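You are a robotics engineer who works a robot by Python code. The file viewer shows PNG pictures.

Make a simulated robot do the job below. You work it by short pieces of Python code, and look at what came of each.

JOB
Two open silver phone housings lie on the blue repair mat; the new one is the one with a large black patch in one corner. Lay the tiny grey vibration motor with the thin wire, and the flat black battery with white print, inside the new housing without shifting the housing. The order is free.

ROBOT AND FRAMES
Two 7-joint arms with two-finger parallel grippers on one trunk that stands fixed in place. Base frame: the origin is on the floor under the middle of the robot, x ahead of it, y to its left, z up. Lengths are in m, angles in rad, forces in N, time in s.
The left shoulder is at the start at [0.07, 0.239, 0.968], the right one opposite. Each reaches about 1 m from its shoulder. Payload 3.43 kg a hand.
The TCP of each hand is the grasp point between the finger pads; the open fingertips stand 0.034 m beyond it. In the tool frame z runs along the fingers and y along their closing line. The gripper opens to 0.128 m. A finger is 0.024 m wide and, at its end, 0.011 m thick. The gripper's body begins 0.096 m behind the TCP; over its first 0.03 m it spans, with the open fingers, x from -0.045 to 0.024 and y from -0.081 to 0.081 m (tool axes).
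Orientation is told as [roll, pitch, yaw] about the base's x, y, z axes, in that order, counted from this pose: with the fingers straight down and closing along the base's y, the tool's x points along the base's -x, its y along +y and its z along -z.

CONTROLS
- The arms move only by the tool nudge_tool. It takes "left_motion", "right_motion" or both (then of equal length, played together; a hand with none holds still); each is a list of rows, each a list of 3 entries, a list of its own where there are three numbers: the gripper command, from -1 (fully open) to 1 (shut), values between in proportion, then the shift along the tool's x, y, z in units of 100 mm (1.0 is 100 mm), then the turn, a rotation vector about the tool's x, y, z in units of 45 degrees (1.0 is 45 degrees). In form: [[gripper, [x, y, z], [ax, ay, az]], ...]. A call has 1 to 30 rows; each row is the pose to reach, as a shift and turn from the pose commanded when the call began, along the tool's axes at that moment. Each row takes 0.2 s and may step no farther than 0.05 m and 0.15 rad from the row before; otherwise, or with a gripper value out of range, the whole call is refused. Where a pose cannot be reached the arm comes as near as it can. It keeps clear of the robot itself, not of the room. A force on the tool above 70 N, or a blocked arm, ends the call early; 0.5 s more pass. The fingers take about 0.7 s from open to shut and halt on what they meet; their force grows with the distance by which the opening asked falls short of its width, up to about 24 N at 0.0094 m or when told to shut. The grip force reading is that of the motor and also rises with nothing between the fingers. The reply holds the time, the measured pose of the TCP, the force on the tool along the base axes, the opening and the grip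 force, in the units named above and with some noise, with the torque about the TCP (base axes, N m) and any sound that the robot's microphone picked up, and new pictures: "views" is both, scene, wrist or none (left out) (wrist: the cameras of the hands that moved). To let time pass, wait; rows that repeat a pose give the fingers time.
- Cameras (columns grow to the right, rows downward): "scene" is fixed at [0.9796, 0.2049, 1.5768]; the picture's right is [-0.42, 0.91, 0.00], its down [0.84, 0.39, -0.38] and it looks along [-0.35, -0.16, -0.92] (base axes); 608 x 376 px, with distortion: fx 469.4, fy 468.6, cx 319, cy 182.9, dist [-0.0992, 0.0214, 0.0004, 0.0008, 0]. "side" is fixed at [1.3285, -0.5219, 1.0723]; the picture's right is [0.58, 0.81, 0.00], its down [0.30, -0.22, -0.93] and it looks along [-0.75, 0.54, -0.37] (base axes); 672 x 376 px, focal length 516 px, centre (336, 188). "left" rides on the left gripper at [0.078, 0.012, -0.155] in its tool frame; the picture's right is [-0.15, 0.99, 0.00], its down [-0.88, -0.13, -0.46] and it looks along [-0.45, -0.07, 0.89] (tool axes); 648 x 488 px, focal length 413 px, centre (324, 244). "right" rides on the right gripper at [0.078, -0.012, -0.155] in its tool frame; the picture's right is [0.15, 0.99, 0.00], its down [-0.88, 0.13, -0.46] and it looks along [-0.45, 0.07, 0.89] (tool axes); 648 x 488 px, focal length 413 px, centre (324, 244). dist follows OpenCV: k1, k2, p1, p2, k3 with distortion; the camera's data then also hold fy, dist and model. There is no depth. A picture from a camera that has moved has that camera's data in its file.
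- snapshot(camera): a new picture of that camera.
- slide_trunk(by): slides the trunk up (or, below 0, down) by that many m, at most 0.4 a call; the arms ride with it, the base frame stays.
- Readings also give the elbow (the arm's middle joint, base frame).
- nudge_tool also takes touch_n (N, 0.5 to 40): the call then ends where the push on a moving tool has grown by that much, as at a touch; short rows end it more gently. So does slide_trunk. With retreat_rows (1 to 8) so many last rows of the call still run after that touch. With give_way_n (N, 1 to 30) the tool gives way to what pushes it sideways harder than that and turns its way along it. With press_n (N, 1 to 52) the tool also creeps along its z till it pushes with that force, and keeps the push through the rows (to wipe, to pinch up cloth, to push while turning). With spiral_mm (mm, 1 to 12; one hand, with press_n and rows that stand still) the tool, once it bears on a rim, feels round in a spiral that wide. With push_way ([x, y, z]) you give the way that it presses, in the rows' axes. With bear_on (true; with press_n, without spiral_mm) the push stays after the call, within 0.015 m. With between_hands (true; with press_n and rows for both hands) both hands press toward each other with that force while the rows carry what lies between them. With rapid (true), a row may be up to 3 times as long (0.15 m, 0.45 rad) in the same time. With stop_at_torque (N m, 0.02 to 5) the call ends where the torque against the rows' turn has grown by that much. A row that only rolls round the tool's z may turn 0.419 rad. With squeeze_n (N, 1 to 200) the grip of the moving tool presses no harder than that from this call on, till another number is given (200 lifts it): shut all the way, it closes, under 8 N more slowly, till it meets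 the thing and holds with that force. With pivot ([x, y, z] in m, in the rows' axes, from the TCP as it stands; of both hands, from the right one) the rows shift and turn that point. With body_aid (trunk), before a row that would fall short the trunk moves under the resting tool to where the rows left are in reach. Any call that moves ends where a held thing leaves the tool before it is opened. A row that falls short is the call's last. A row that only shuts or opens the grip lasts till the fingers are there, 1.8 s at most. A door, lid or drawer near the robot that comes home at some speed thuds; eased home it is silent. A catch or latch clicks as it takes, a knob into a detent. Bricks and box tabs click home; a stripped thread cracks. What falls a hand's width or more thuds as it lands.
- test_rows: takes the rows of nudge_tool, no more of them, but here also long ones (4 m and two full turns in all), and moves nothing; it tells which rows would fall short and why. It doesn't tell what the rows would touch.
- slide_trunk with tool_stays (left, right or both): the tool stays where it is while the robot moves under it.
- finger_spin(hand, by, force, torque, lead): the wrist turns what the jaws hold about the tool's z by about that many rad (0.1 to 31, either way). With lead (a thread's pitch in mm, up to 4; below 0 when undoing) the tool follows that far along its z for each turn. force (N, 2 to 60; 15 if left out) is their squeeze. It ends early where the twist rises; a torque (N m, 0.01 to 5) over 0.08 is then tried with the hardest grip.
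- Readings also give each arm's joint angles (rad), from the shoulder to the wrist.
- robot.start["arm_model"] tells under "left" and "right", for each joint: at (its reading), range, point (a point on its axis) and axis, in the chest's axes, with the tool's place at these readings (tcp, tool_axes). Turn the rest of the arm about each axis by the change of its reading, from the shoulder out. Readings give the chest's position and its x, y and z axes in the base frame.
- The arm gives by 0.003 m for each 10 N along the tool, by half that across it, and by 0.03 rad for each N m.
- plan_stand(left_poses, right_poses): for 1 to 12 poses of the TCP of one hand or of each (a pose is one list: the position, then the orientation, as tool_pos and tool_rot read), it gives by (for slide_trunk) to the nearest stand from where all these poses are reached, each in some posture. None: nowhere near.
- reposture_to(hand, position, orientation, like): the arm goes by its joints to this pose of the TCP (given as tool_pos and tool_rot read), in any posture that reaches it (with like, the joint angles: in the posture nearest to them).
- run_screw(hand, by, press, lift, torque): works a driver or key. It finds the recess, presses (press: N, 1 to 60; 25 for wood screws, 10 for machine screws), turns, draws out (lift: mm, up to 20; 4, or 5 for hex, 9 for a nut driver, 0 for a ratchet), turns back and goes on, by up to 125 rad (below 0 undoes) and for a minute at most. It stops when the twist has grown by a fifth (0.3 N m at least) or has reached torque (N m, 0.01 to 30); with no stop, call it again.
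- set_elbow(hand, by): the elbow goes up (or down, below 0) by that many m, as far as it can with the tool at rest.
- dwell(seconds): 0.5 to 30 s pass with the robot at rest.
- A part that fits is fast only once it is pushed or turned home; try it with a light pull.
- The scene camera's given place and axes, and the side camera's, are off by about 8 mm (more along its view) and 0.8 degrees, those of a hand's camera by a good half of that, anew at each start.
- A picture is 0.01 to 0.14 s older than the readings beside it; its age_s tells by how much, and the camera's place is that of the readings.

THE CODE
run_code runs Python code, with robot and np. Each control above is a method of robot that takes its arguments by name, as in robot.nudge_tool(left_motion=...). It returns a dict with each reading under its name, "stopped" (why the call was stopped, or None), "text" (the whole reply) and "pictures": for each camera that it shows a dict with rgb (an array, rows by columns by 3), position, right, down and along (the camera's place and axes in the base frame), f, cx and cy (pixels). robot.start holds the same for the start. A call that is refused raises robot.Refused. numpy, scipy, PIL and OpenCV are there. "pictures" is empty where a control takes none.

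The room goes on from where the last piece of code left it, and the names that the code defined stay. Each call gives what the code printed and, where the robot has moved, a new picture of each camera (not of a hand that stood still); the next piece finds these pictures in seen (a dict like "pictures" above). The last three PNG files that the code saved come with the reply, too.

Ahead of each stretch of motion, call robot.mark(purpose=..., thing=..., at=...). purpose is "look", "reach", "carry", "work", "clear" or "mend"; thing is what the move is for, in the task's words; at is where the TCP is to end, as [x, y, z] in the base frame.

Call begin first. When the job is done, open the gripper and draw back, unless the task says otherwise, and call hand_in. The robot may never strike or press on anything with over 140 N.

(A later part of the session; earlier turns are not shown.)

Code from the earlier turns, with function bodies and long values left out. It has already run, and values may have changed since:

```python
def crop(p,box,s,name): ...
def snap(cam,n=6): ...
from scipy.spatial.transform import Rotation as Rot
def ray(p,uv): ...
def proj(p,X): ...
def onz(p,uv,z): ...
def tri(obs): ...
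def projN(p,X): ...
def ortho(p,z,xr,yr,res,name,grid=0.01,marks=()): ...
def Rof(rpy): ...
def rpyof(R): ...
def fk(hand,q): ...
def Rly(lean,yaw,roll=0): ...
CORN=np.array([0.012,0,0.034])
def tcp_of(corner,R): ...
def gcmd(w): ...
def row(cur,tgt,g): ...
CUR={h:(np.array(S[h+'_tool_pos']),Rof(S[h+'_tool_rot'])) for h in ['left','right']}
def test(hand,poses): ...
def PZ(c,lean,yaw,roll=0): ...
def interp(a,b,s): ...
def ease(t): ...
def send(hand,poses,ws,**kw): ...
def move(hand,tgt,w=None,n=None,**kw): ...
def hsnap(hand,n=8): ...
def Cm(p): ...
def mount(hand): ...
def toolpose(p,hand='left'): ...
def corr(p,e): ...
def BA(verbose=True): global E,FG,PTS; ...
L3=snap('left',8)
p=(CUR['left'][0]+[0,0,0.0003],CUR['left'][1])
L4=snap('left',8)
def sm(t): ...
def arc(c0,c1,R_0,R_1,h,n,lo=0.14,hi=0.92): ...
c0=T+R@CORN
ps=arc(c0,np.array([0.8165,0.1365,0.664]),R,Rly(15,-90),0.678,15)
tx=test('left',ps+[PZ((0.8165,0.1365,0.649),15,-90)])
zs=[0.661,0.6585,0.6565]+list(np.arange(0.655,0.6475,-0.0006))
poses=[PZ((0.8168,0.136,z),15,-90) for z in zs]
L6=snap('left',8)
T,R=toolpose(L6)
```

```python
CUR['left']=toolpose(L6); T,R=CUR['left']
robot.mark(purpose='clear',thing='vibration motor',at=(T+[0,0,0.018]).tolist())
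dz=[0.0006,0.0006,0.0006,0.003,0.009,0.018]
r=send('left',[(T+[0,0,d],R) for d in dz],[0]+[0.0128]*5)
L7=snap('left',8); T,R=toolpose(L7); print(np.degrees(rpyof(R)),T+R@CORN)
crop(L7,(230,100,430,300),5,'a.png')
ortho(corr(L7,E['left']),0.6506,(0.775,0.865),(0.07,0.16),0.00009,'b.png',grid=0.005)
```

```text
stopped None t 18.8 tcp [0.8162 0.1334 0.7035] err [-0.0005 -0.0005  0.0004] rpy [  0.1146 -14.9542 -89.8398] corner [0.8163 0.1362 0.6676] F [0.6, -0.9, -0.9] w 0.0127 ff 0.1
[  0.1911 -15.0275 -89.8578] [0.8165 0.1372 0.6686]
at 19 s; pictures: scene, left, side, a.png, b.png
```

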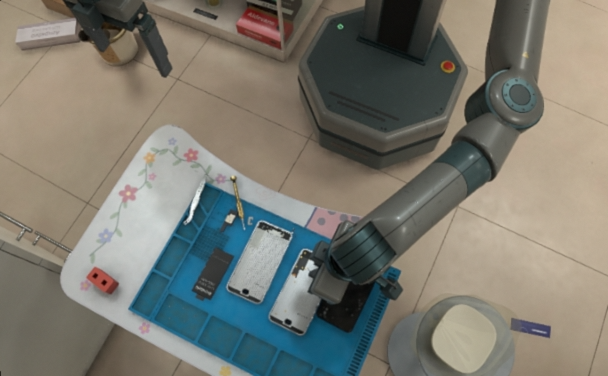

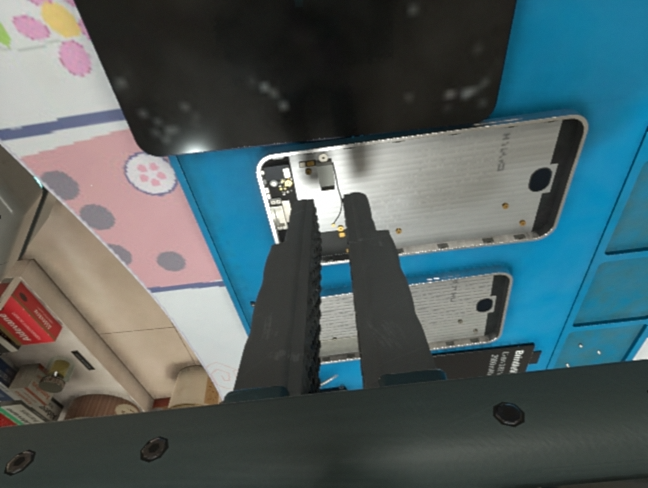

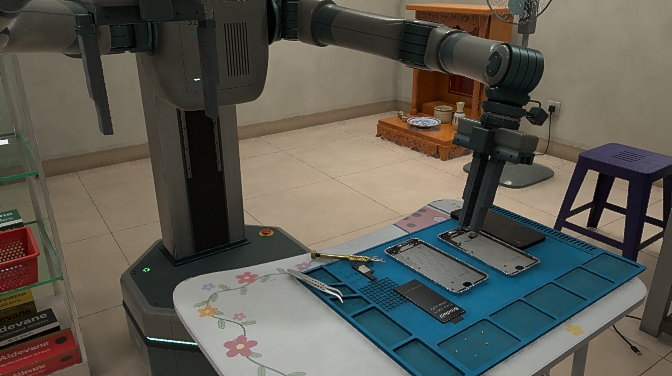

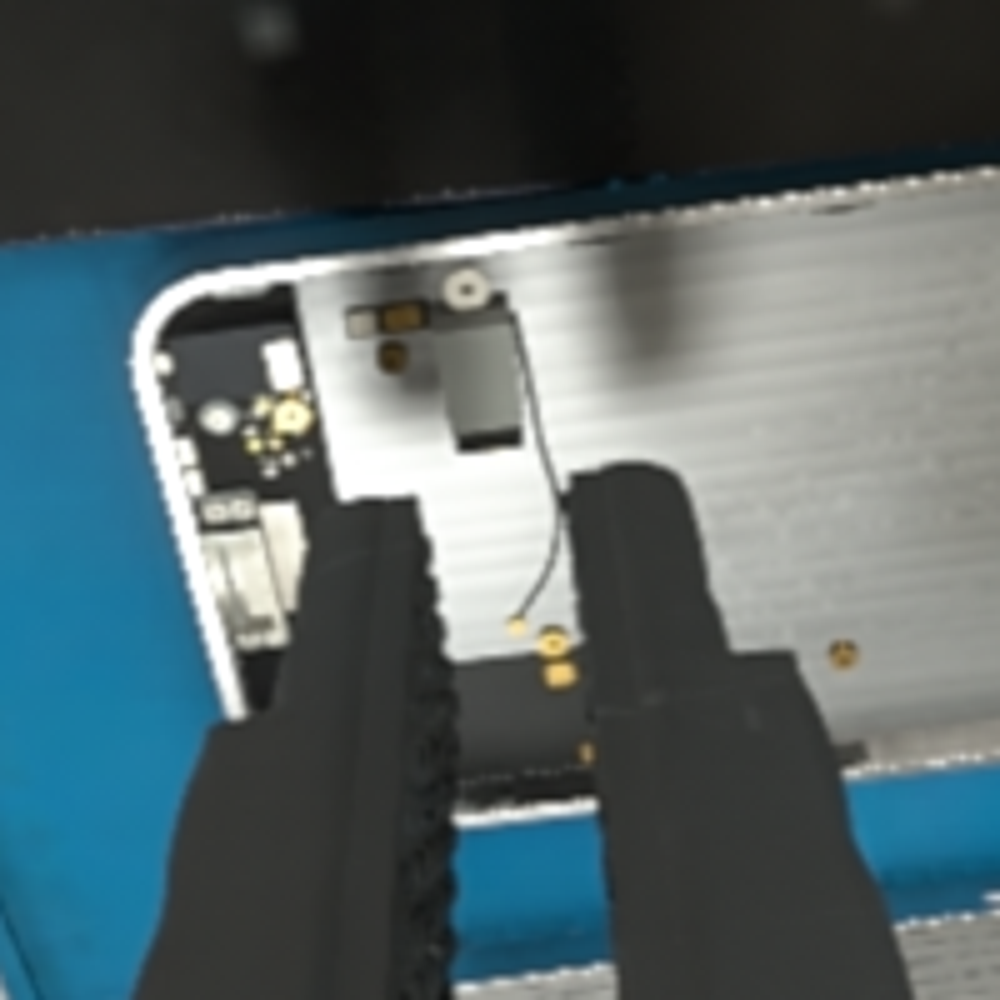

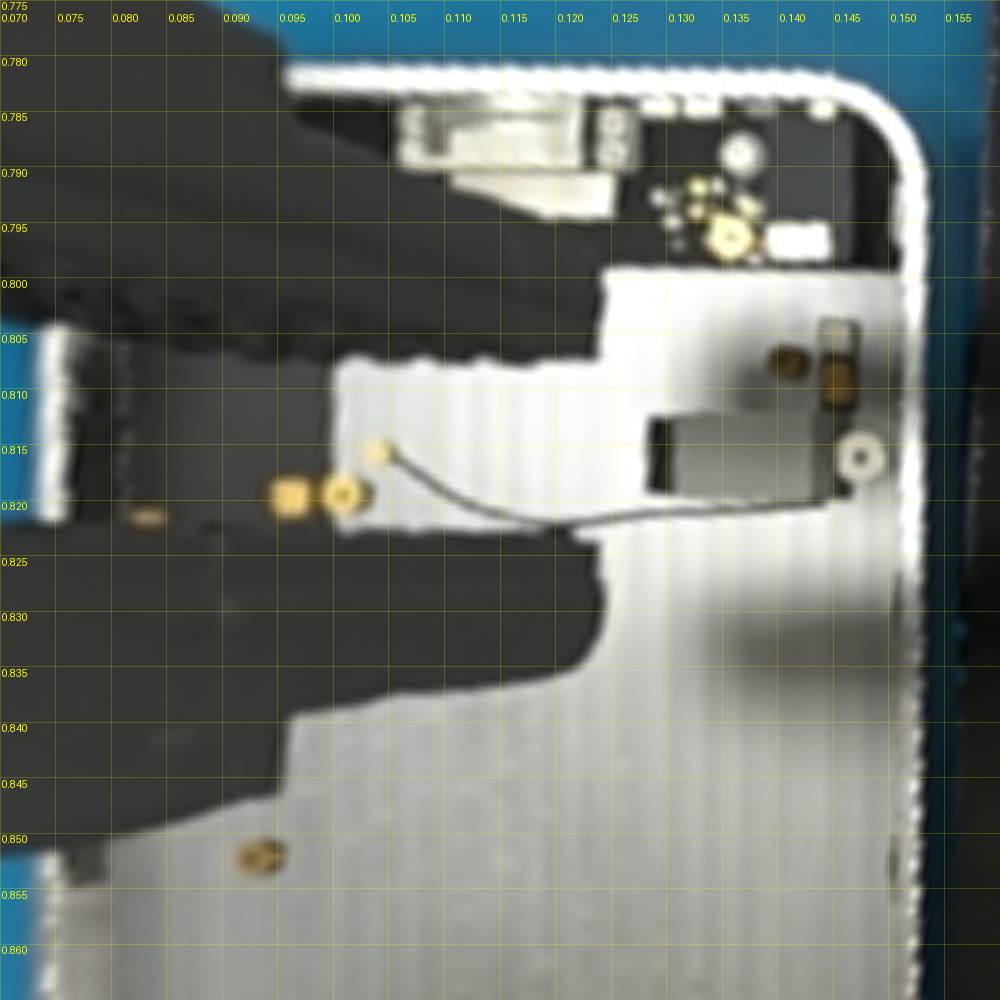

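```python
SH=np.array([0.07,0.239,0.968])
def wd(p): return np.linalg.norm(p[0]-0.236*p[1][:,2]-SH)
T,R=CUR['left']; c0=T+R@CORN; c1=np.array([0.902,-0.0615,0.666]); R1=Rly(37,-0.2)
n=17; ps=[]; ws=[]
for i in range(n):
    t=(i+1)/n; s=ease(t); c=c0+(c1-c0)*s; c[2]+=0.022*np.sin(np.pi*t)**0.8 if t<1 else 0
    Ri=interp((c0,R),(c1,R1),s)[1]; ps.append((tcp_of(c,Ri),Ri)); ws.append(0.0128+(0.047-0.0128)*min(1,(i+1)/8))
print([round(wd(p),3) for p in ps])
tx=test('left',ps+[PZ((0.902,-0.0615,0.646),37,-0.2)]); print(tx)
if tx.startswith('every'):
    robot.mark(purpose='reach',thing='battery',at=PZ((0.902,-0.0615,0.649),37,-0.2)[0].tolist())
    r=send('left',ps,ws,squeeze_n=12)
    L8=snap('left',8); T,R=toolpose(L8); print(np.degrees(rpyof(R)),T+R@CORN,r['left_joint angles'])
    crop(L8,(210,90,450,290),5,'a.png')
    ortho(corr(L8,E['left']),0.6518,(0.84,0.98),(-0.11,-0.01),0.00013,'b.png',grid=0.005)
    crop(snap('side'),(370,210,550,340),6,'c.png')
```

```text
[np.float64(0.745), np.float64(0.742), np.float64(0.737), np.float64(0.733), np.float64(0.728), np.float64(0.723), np.float64(0.718), np.float64(0.715), np.float64(0.713), np.float64(0.712), np.float64(0.714), np.float64(0.717), np.float64(0.721), np.float64(0.727), np.float64(0.734), np.float64(0.74), np.float64(0.747)]
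every row is in reach
stopped None t 23.3 tcp [ 0.8887 -0.0629  0.7   ] err [-0.0024 -0.0014 -0.0004] rpy [ -0.4011 -36.8412   0.1146] corner [ 0.8995 -0.0631  0.6656] F [-1.0, 0.6, 0.7] w 0.0465 ff 0.0
[ -0.3054 -36.7308  -0.0635] [ 0.9002 -0.0623  0.6669] [1.45, -0.101, -1.531, 0.716, 0.941, -1.089, 0.958]
at 23 s; pictures: scene, left, side, a.png, b.png, c.png
```

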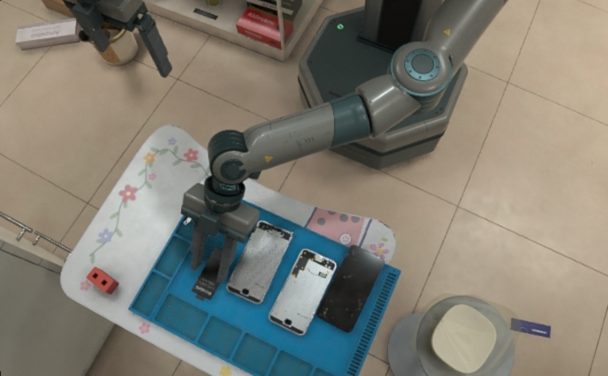

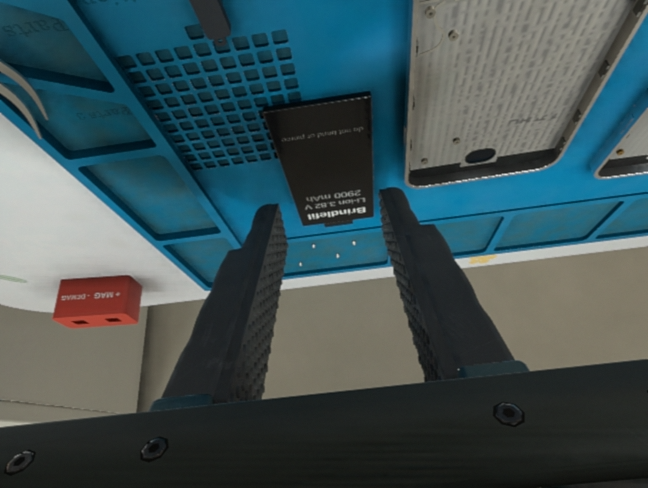

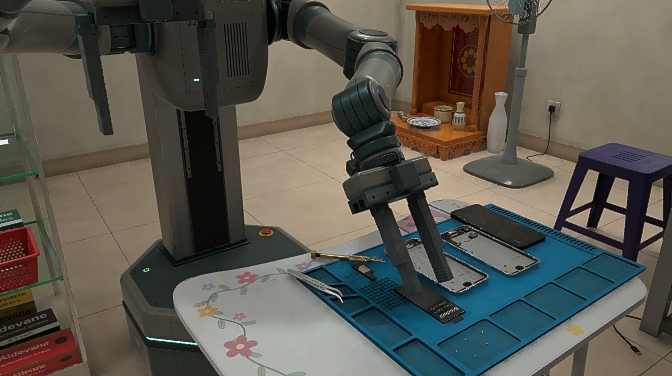

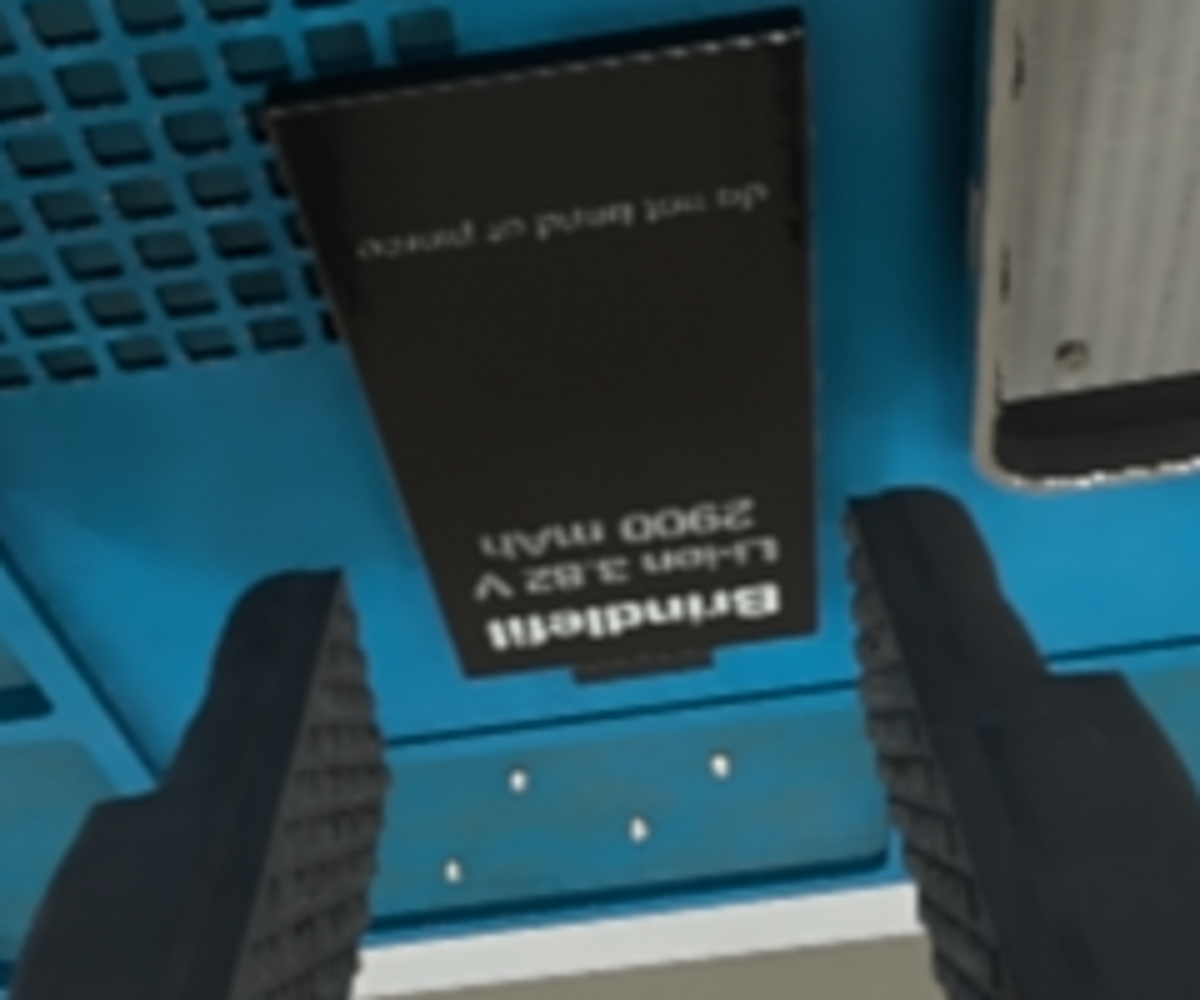

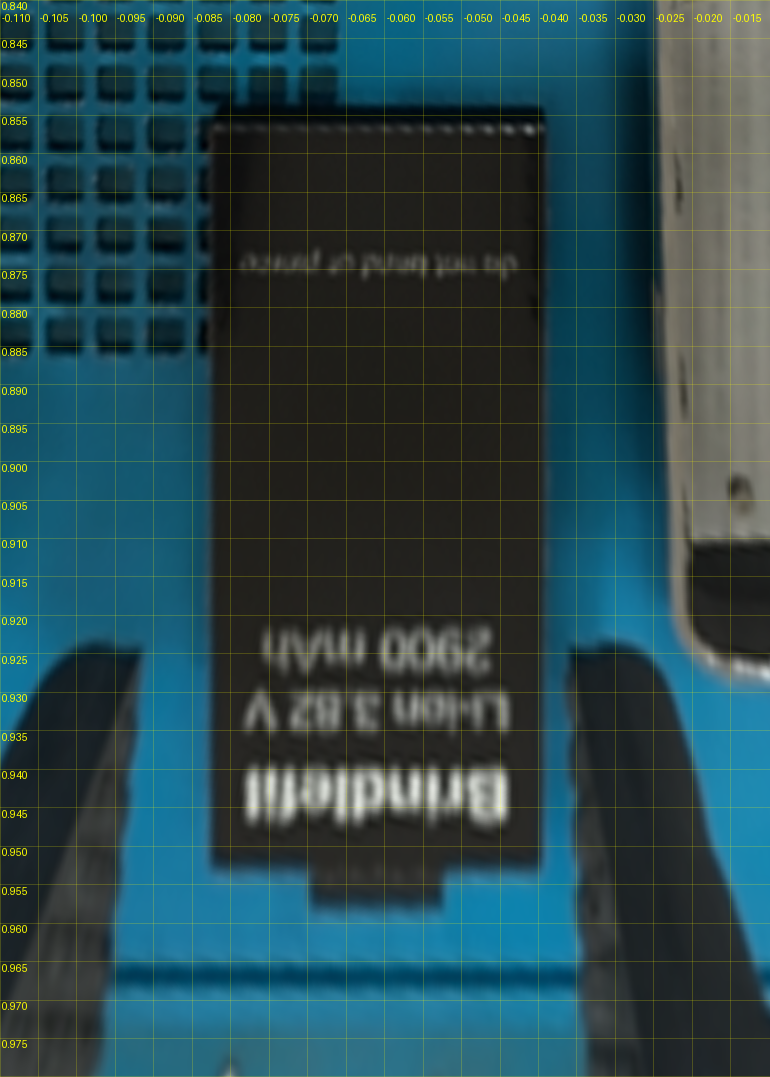

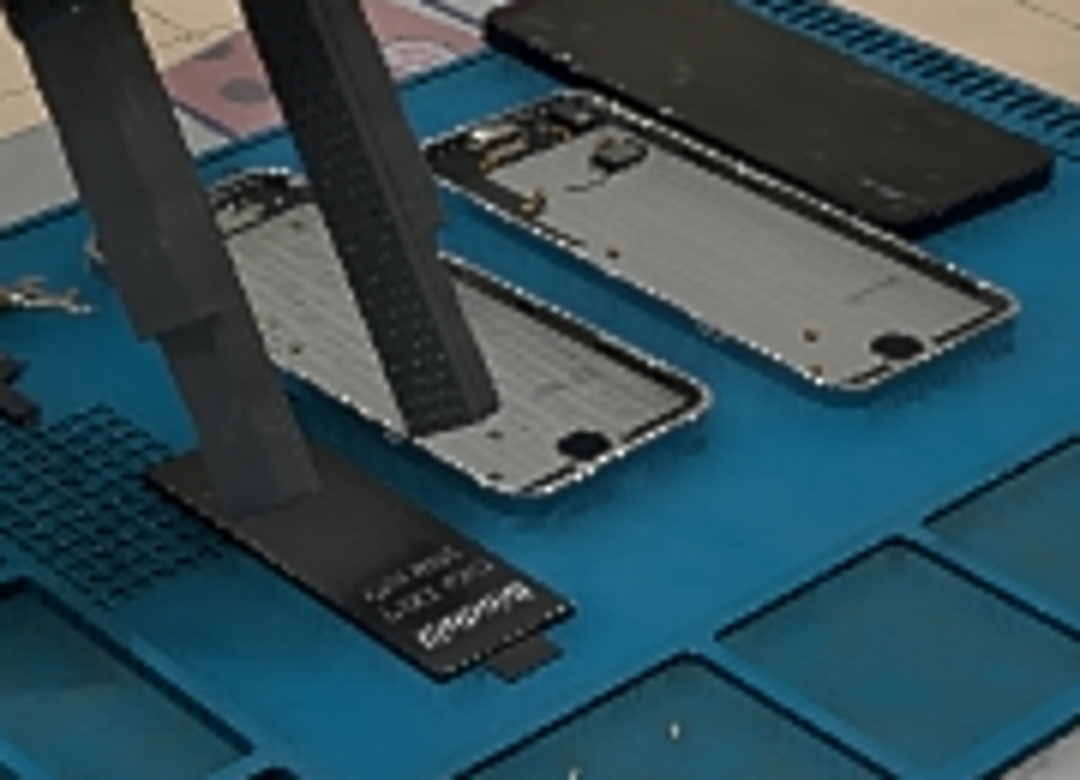

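```python
c8=corr(L8,E['left']); T,R=toolpose(L8); cz=(T+R@CORN)[2]
fa,fb=onz(c8,(278.2,203.8),cz),onz(c8,(379.6,189.4),cz); print(fa,fb,(fa+fb)/2)
off=(T+R@CORN)-(CUR['left'][0]+CUR['left'][1]@CORN); off[1]+=((fa+fb)/2-(T+R@CORN))[1]; print('off',off)
zs=[0.664,0.6605,0.657,0.6545]+list(np.arange(0.653,0.645,-0.0006))
poses=[PZ(np.array([0.9025,-0.0609,z])-off,37,-0.2,0.2) for z in zs]
r=send('left',poses,[0.047]*len(poses),touch_n=2.5)
L9=snap('left',8); T,R=toolpose(L9); print(np.degrees(rpyof(R)),T+R@CORN,r['left_wrist_torque'])
crop(L9,(210,90,450,290),5,'a.png')
ortho(corr(L9,E['left']),0.6518,(0.84,0.98),(-0.11,-0.01),0.00013,'b.png',grid=0.005)
crop(snap('side'),(370,210,550,340),6,'c.png')
```

```text
[ 0.901  -0.0869  0.6669] [ 0.9005 -0.038   0.6669] [ 0.9008 -0.0625  0.6669]
off [-0.0018 -0.001   0.0009]
stopped stopped in row 17 (left hand): the force on the tool changed by as much as was asked; the commanded pose now lies on the row's line, as far along as the tool got t 27.1 tcp [ 0.8927 -0.0602  0.6822] err [-0.0007 -0.0002  0.0036] rpy [ -0.2865 -36.7839  -0.0573] corner [ 0.9034 -0.0604  0.6478] F [-0.6, -0.8, 1.3] w 0.0463 ff 0.1
[ -0.2262 -36.7244  -0.1599] [ 0.9049 -0.0606  0.6494] [0.0, -0.03, 0.01]
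at 27 s; pictures: scene, left, side, a.png, b.png, c.png
```

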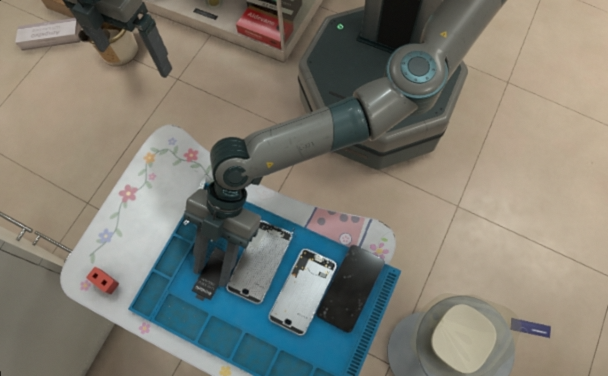

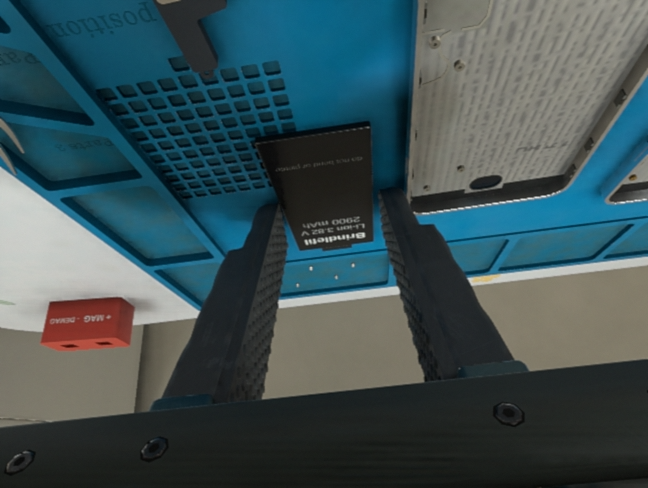

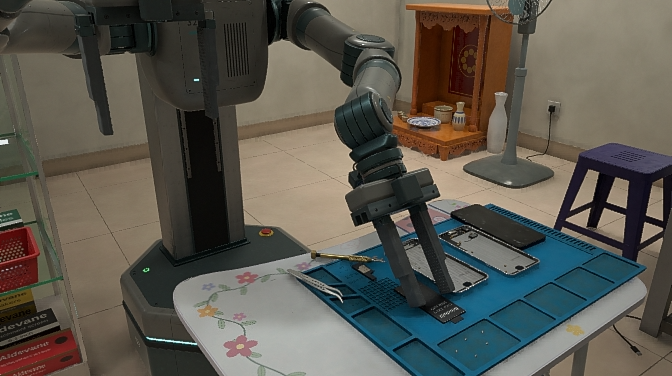

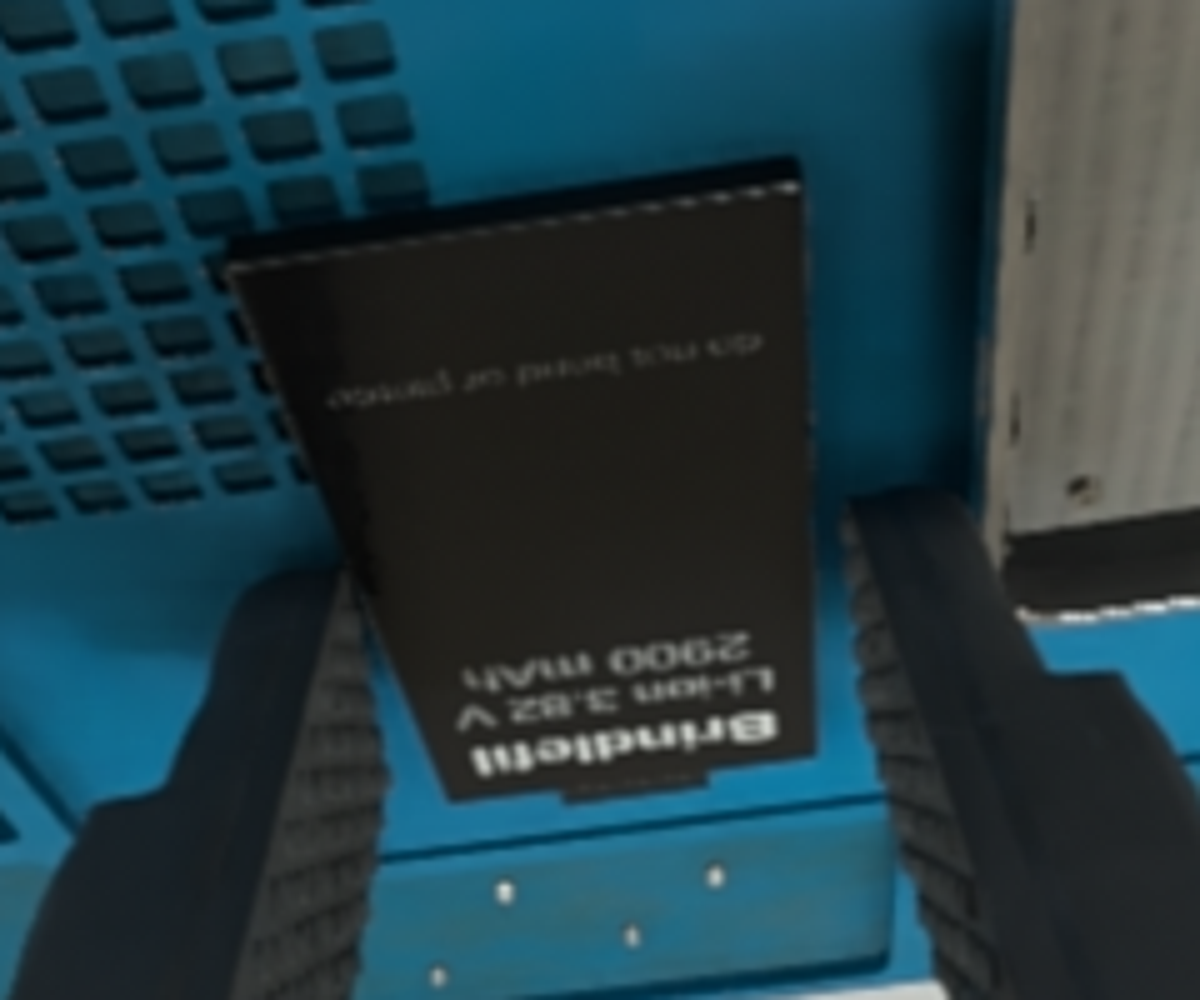

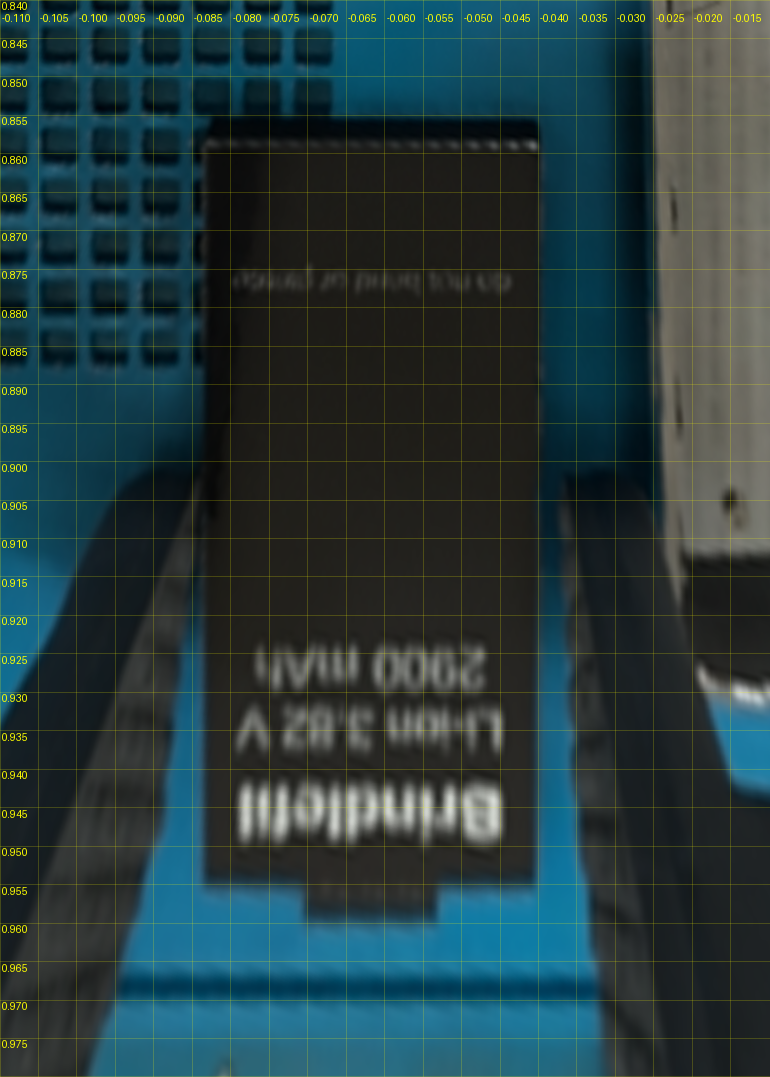

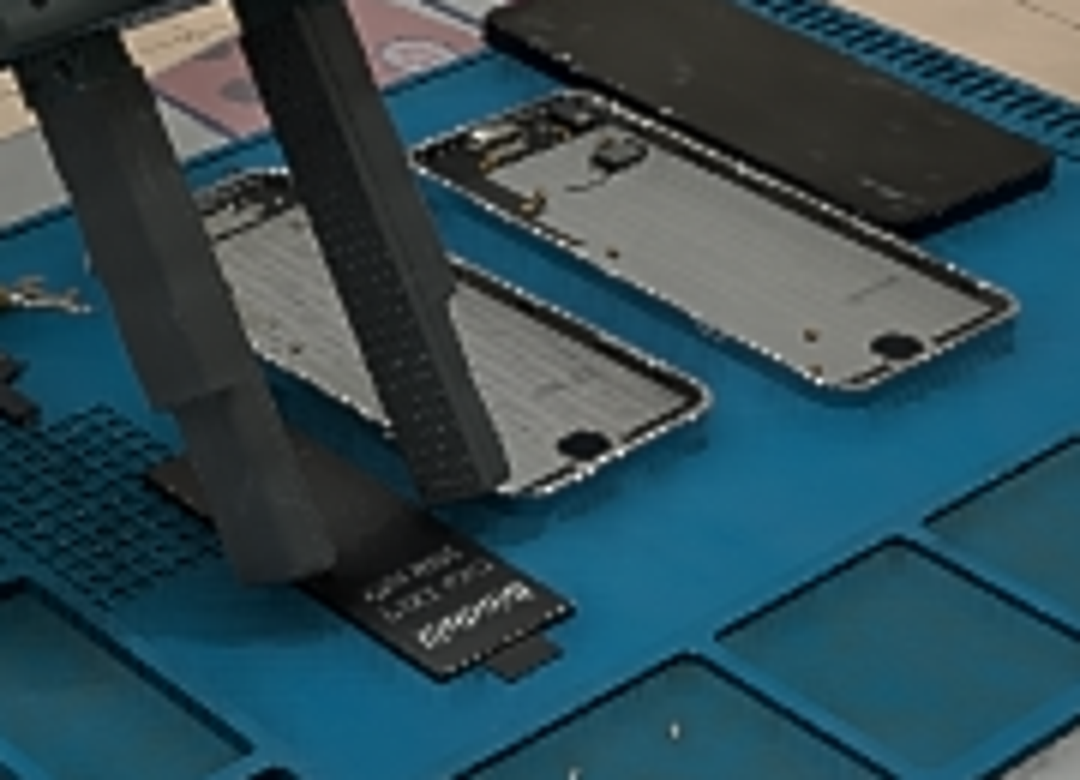

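```python
Tc,Rc=toolpose(L9); CUR['left']=((Tc+np.array(r['left_tool_pos']))/2,Rc)
p=(CUR['left'][0]+[0,0,0.0001],CUR['left'][1])
r=send('left',[p,p,p],[0,0,0],squeeze_n=10)
L10=snap('left',8); T,R=toolpose(L10); print(np.degrees(rpyof(R)),T+R@CORN)
crop(L10,(210,90,450,290),5,'a.png')
crop(snap('side'),(370,210,550,340),6,'c.png')
```

```text
stopped None t 28.0 tcp [ 0.8929 -0.0604  0.6823] err [-0.0005 -0.0001 -0.0008] rpy [ -0.1719 -36.7839  -0.0573] corner [ 0.9036 -0.0605  0.6479] F [-0.5, 0.5, 1.7] w 0.0432 ff 8.8
[ -0.1186 -36.6313  -0.1672] [ 0.905  -0.0607  0.6495]
at 28 s; pictures: scene, left, side, a.png, c.png
```

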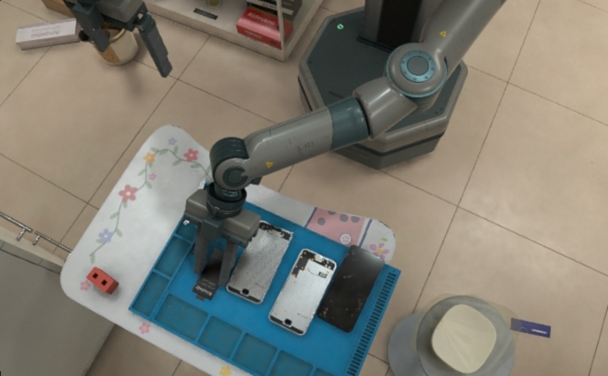

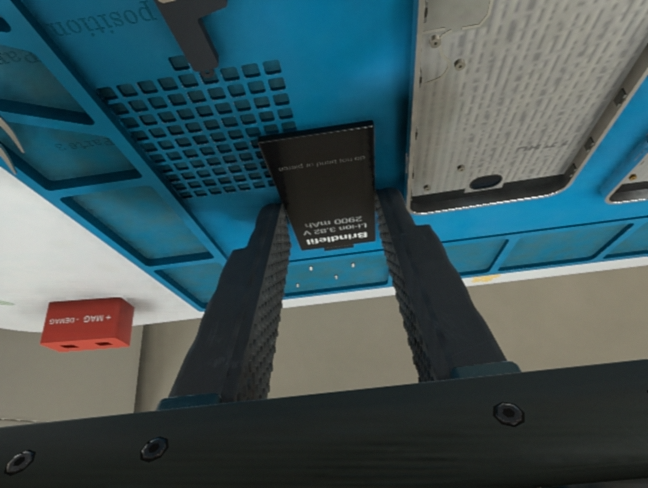

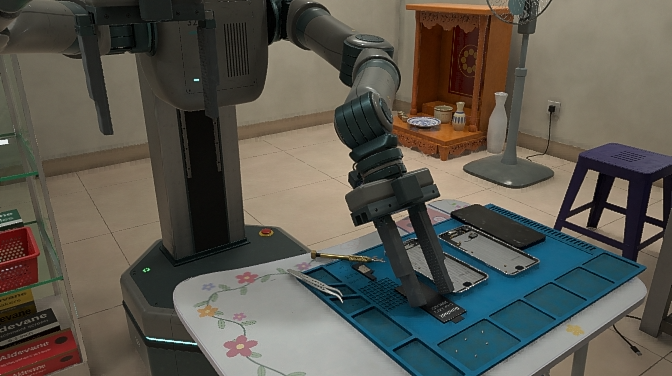

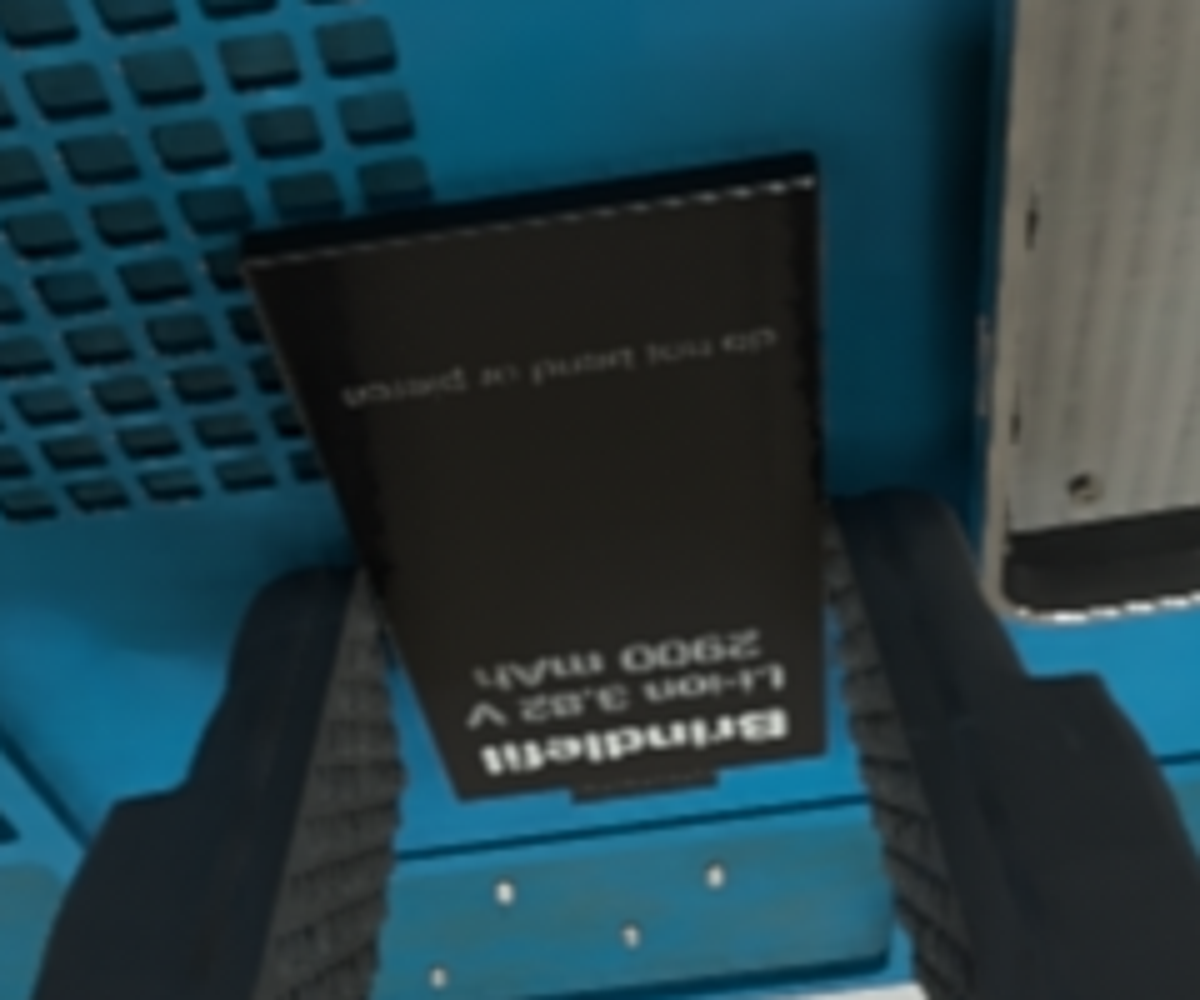

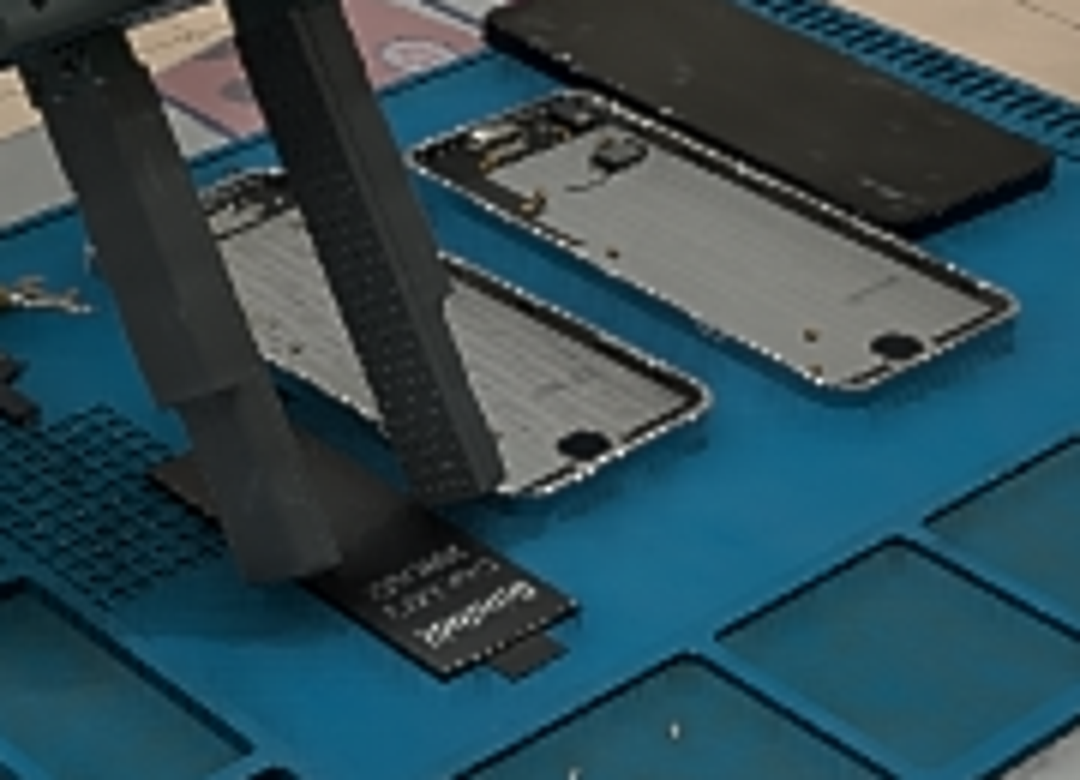

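```python
T,R=CUR['left']; c0=T+R@CORN
R1=Rot.from_euler('z',np.radians(-0.7)).as_matrix()@R
ps=arc(c0,np.array([0.8738,0.1158,0.664]),R,R1,0.680,16,lo=0.17)
print(np.array([p[0]+p[1]@CORN for p in ps]))
tx=test('left',ps); print(tx)
if tx.startswith('every'):
    robot.mark(purpose='carry',thing='battery',at=tcp_of((0.874,0.116,0.6503),R1).tolist())
    r=send('left',ps,[0]*len(ps))
    L11=snap('left',8); T,R=toolpose(L11); print(np.degrees(rpyof(R)),T+R@CORN,r['left_joint angles'])
    crop(L11,(170,10,470,290),4,'a.png')
    ortho(corr(L11,E['left']),0.6558,(0.80,0.96),(0.06,0.17),0.00014,'b.png',grid=0.005)
    P11={c:snap(c) for c in ['scene','side']}
    crop(P11['side'],(420,190,570,300),7,'c.png')
```

```text
[[ 0.9042 -0.0605  0.6546]
 [ 0.9042 -0.0605  0.6625]
 [ 0.9038 -0.0583  0.6701]
 [ 0.9021 -0.0483  0.676 ]
 [ 0.8998 -0.0354  0.6794]
 [ 0.8972 -0.0202  0.68  ]
 [ 0.8943 -0.0034  0.68  ]
 [ 0.8912  0.0145  0.68  ]
 [ 0.8881  0.0328  0.68  ]
 [ 0.885   0.0509  0.68  ]
 [ 0.882   0.0683  0.6795]
 [ 0.8792  0.0843  0.6768]
 [ 0.8768  0.0983  0.6729]
 [ 0.8749  0.1096  0.6687]
 [ 0.8738  0.1158  0.6653]
 [ 0.8738  0.1158  0.664 ]]
every row is in reach
stopped stopped in row 8 (left hand): the held thing left the tool; the commanded pose is now the measured one t 30.1 tcp [0.8788 0.0113 0.714 ] err [ 0.0157 -0.1048  0.0156] rpy [ -0.0573 -37.0131  -0.1719] corner [0.8897 0.0112 0.6796] F [0.0, -0.5, -0.3] w 0.0273 ff 0.1
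[  0.1032 -36.8844  -0.3439] [0.8906 0.0121 0.6807] [1.457, 0.115, -1.522, 1.012, 0.915, -1.154, 1.019]
at 31 s; pictures: scene, left, side, a.png, b.png, c.png
```

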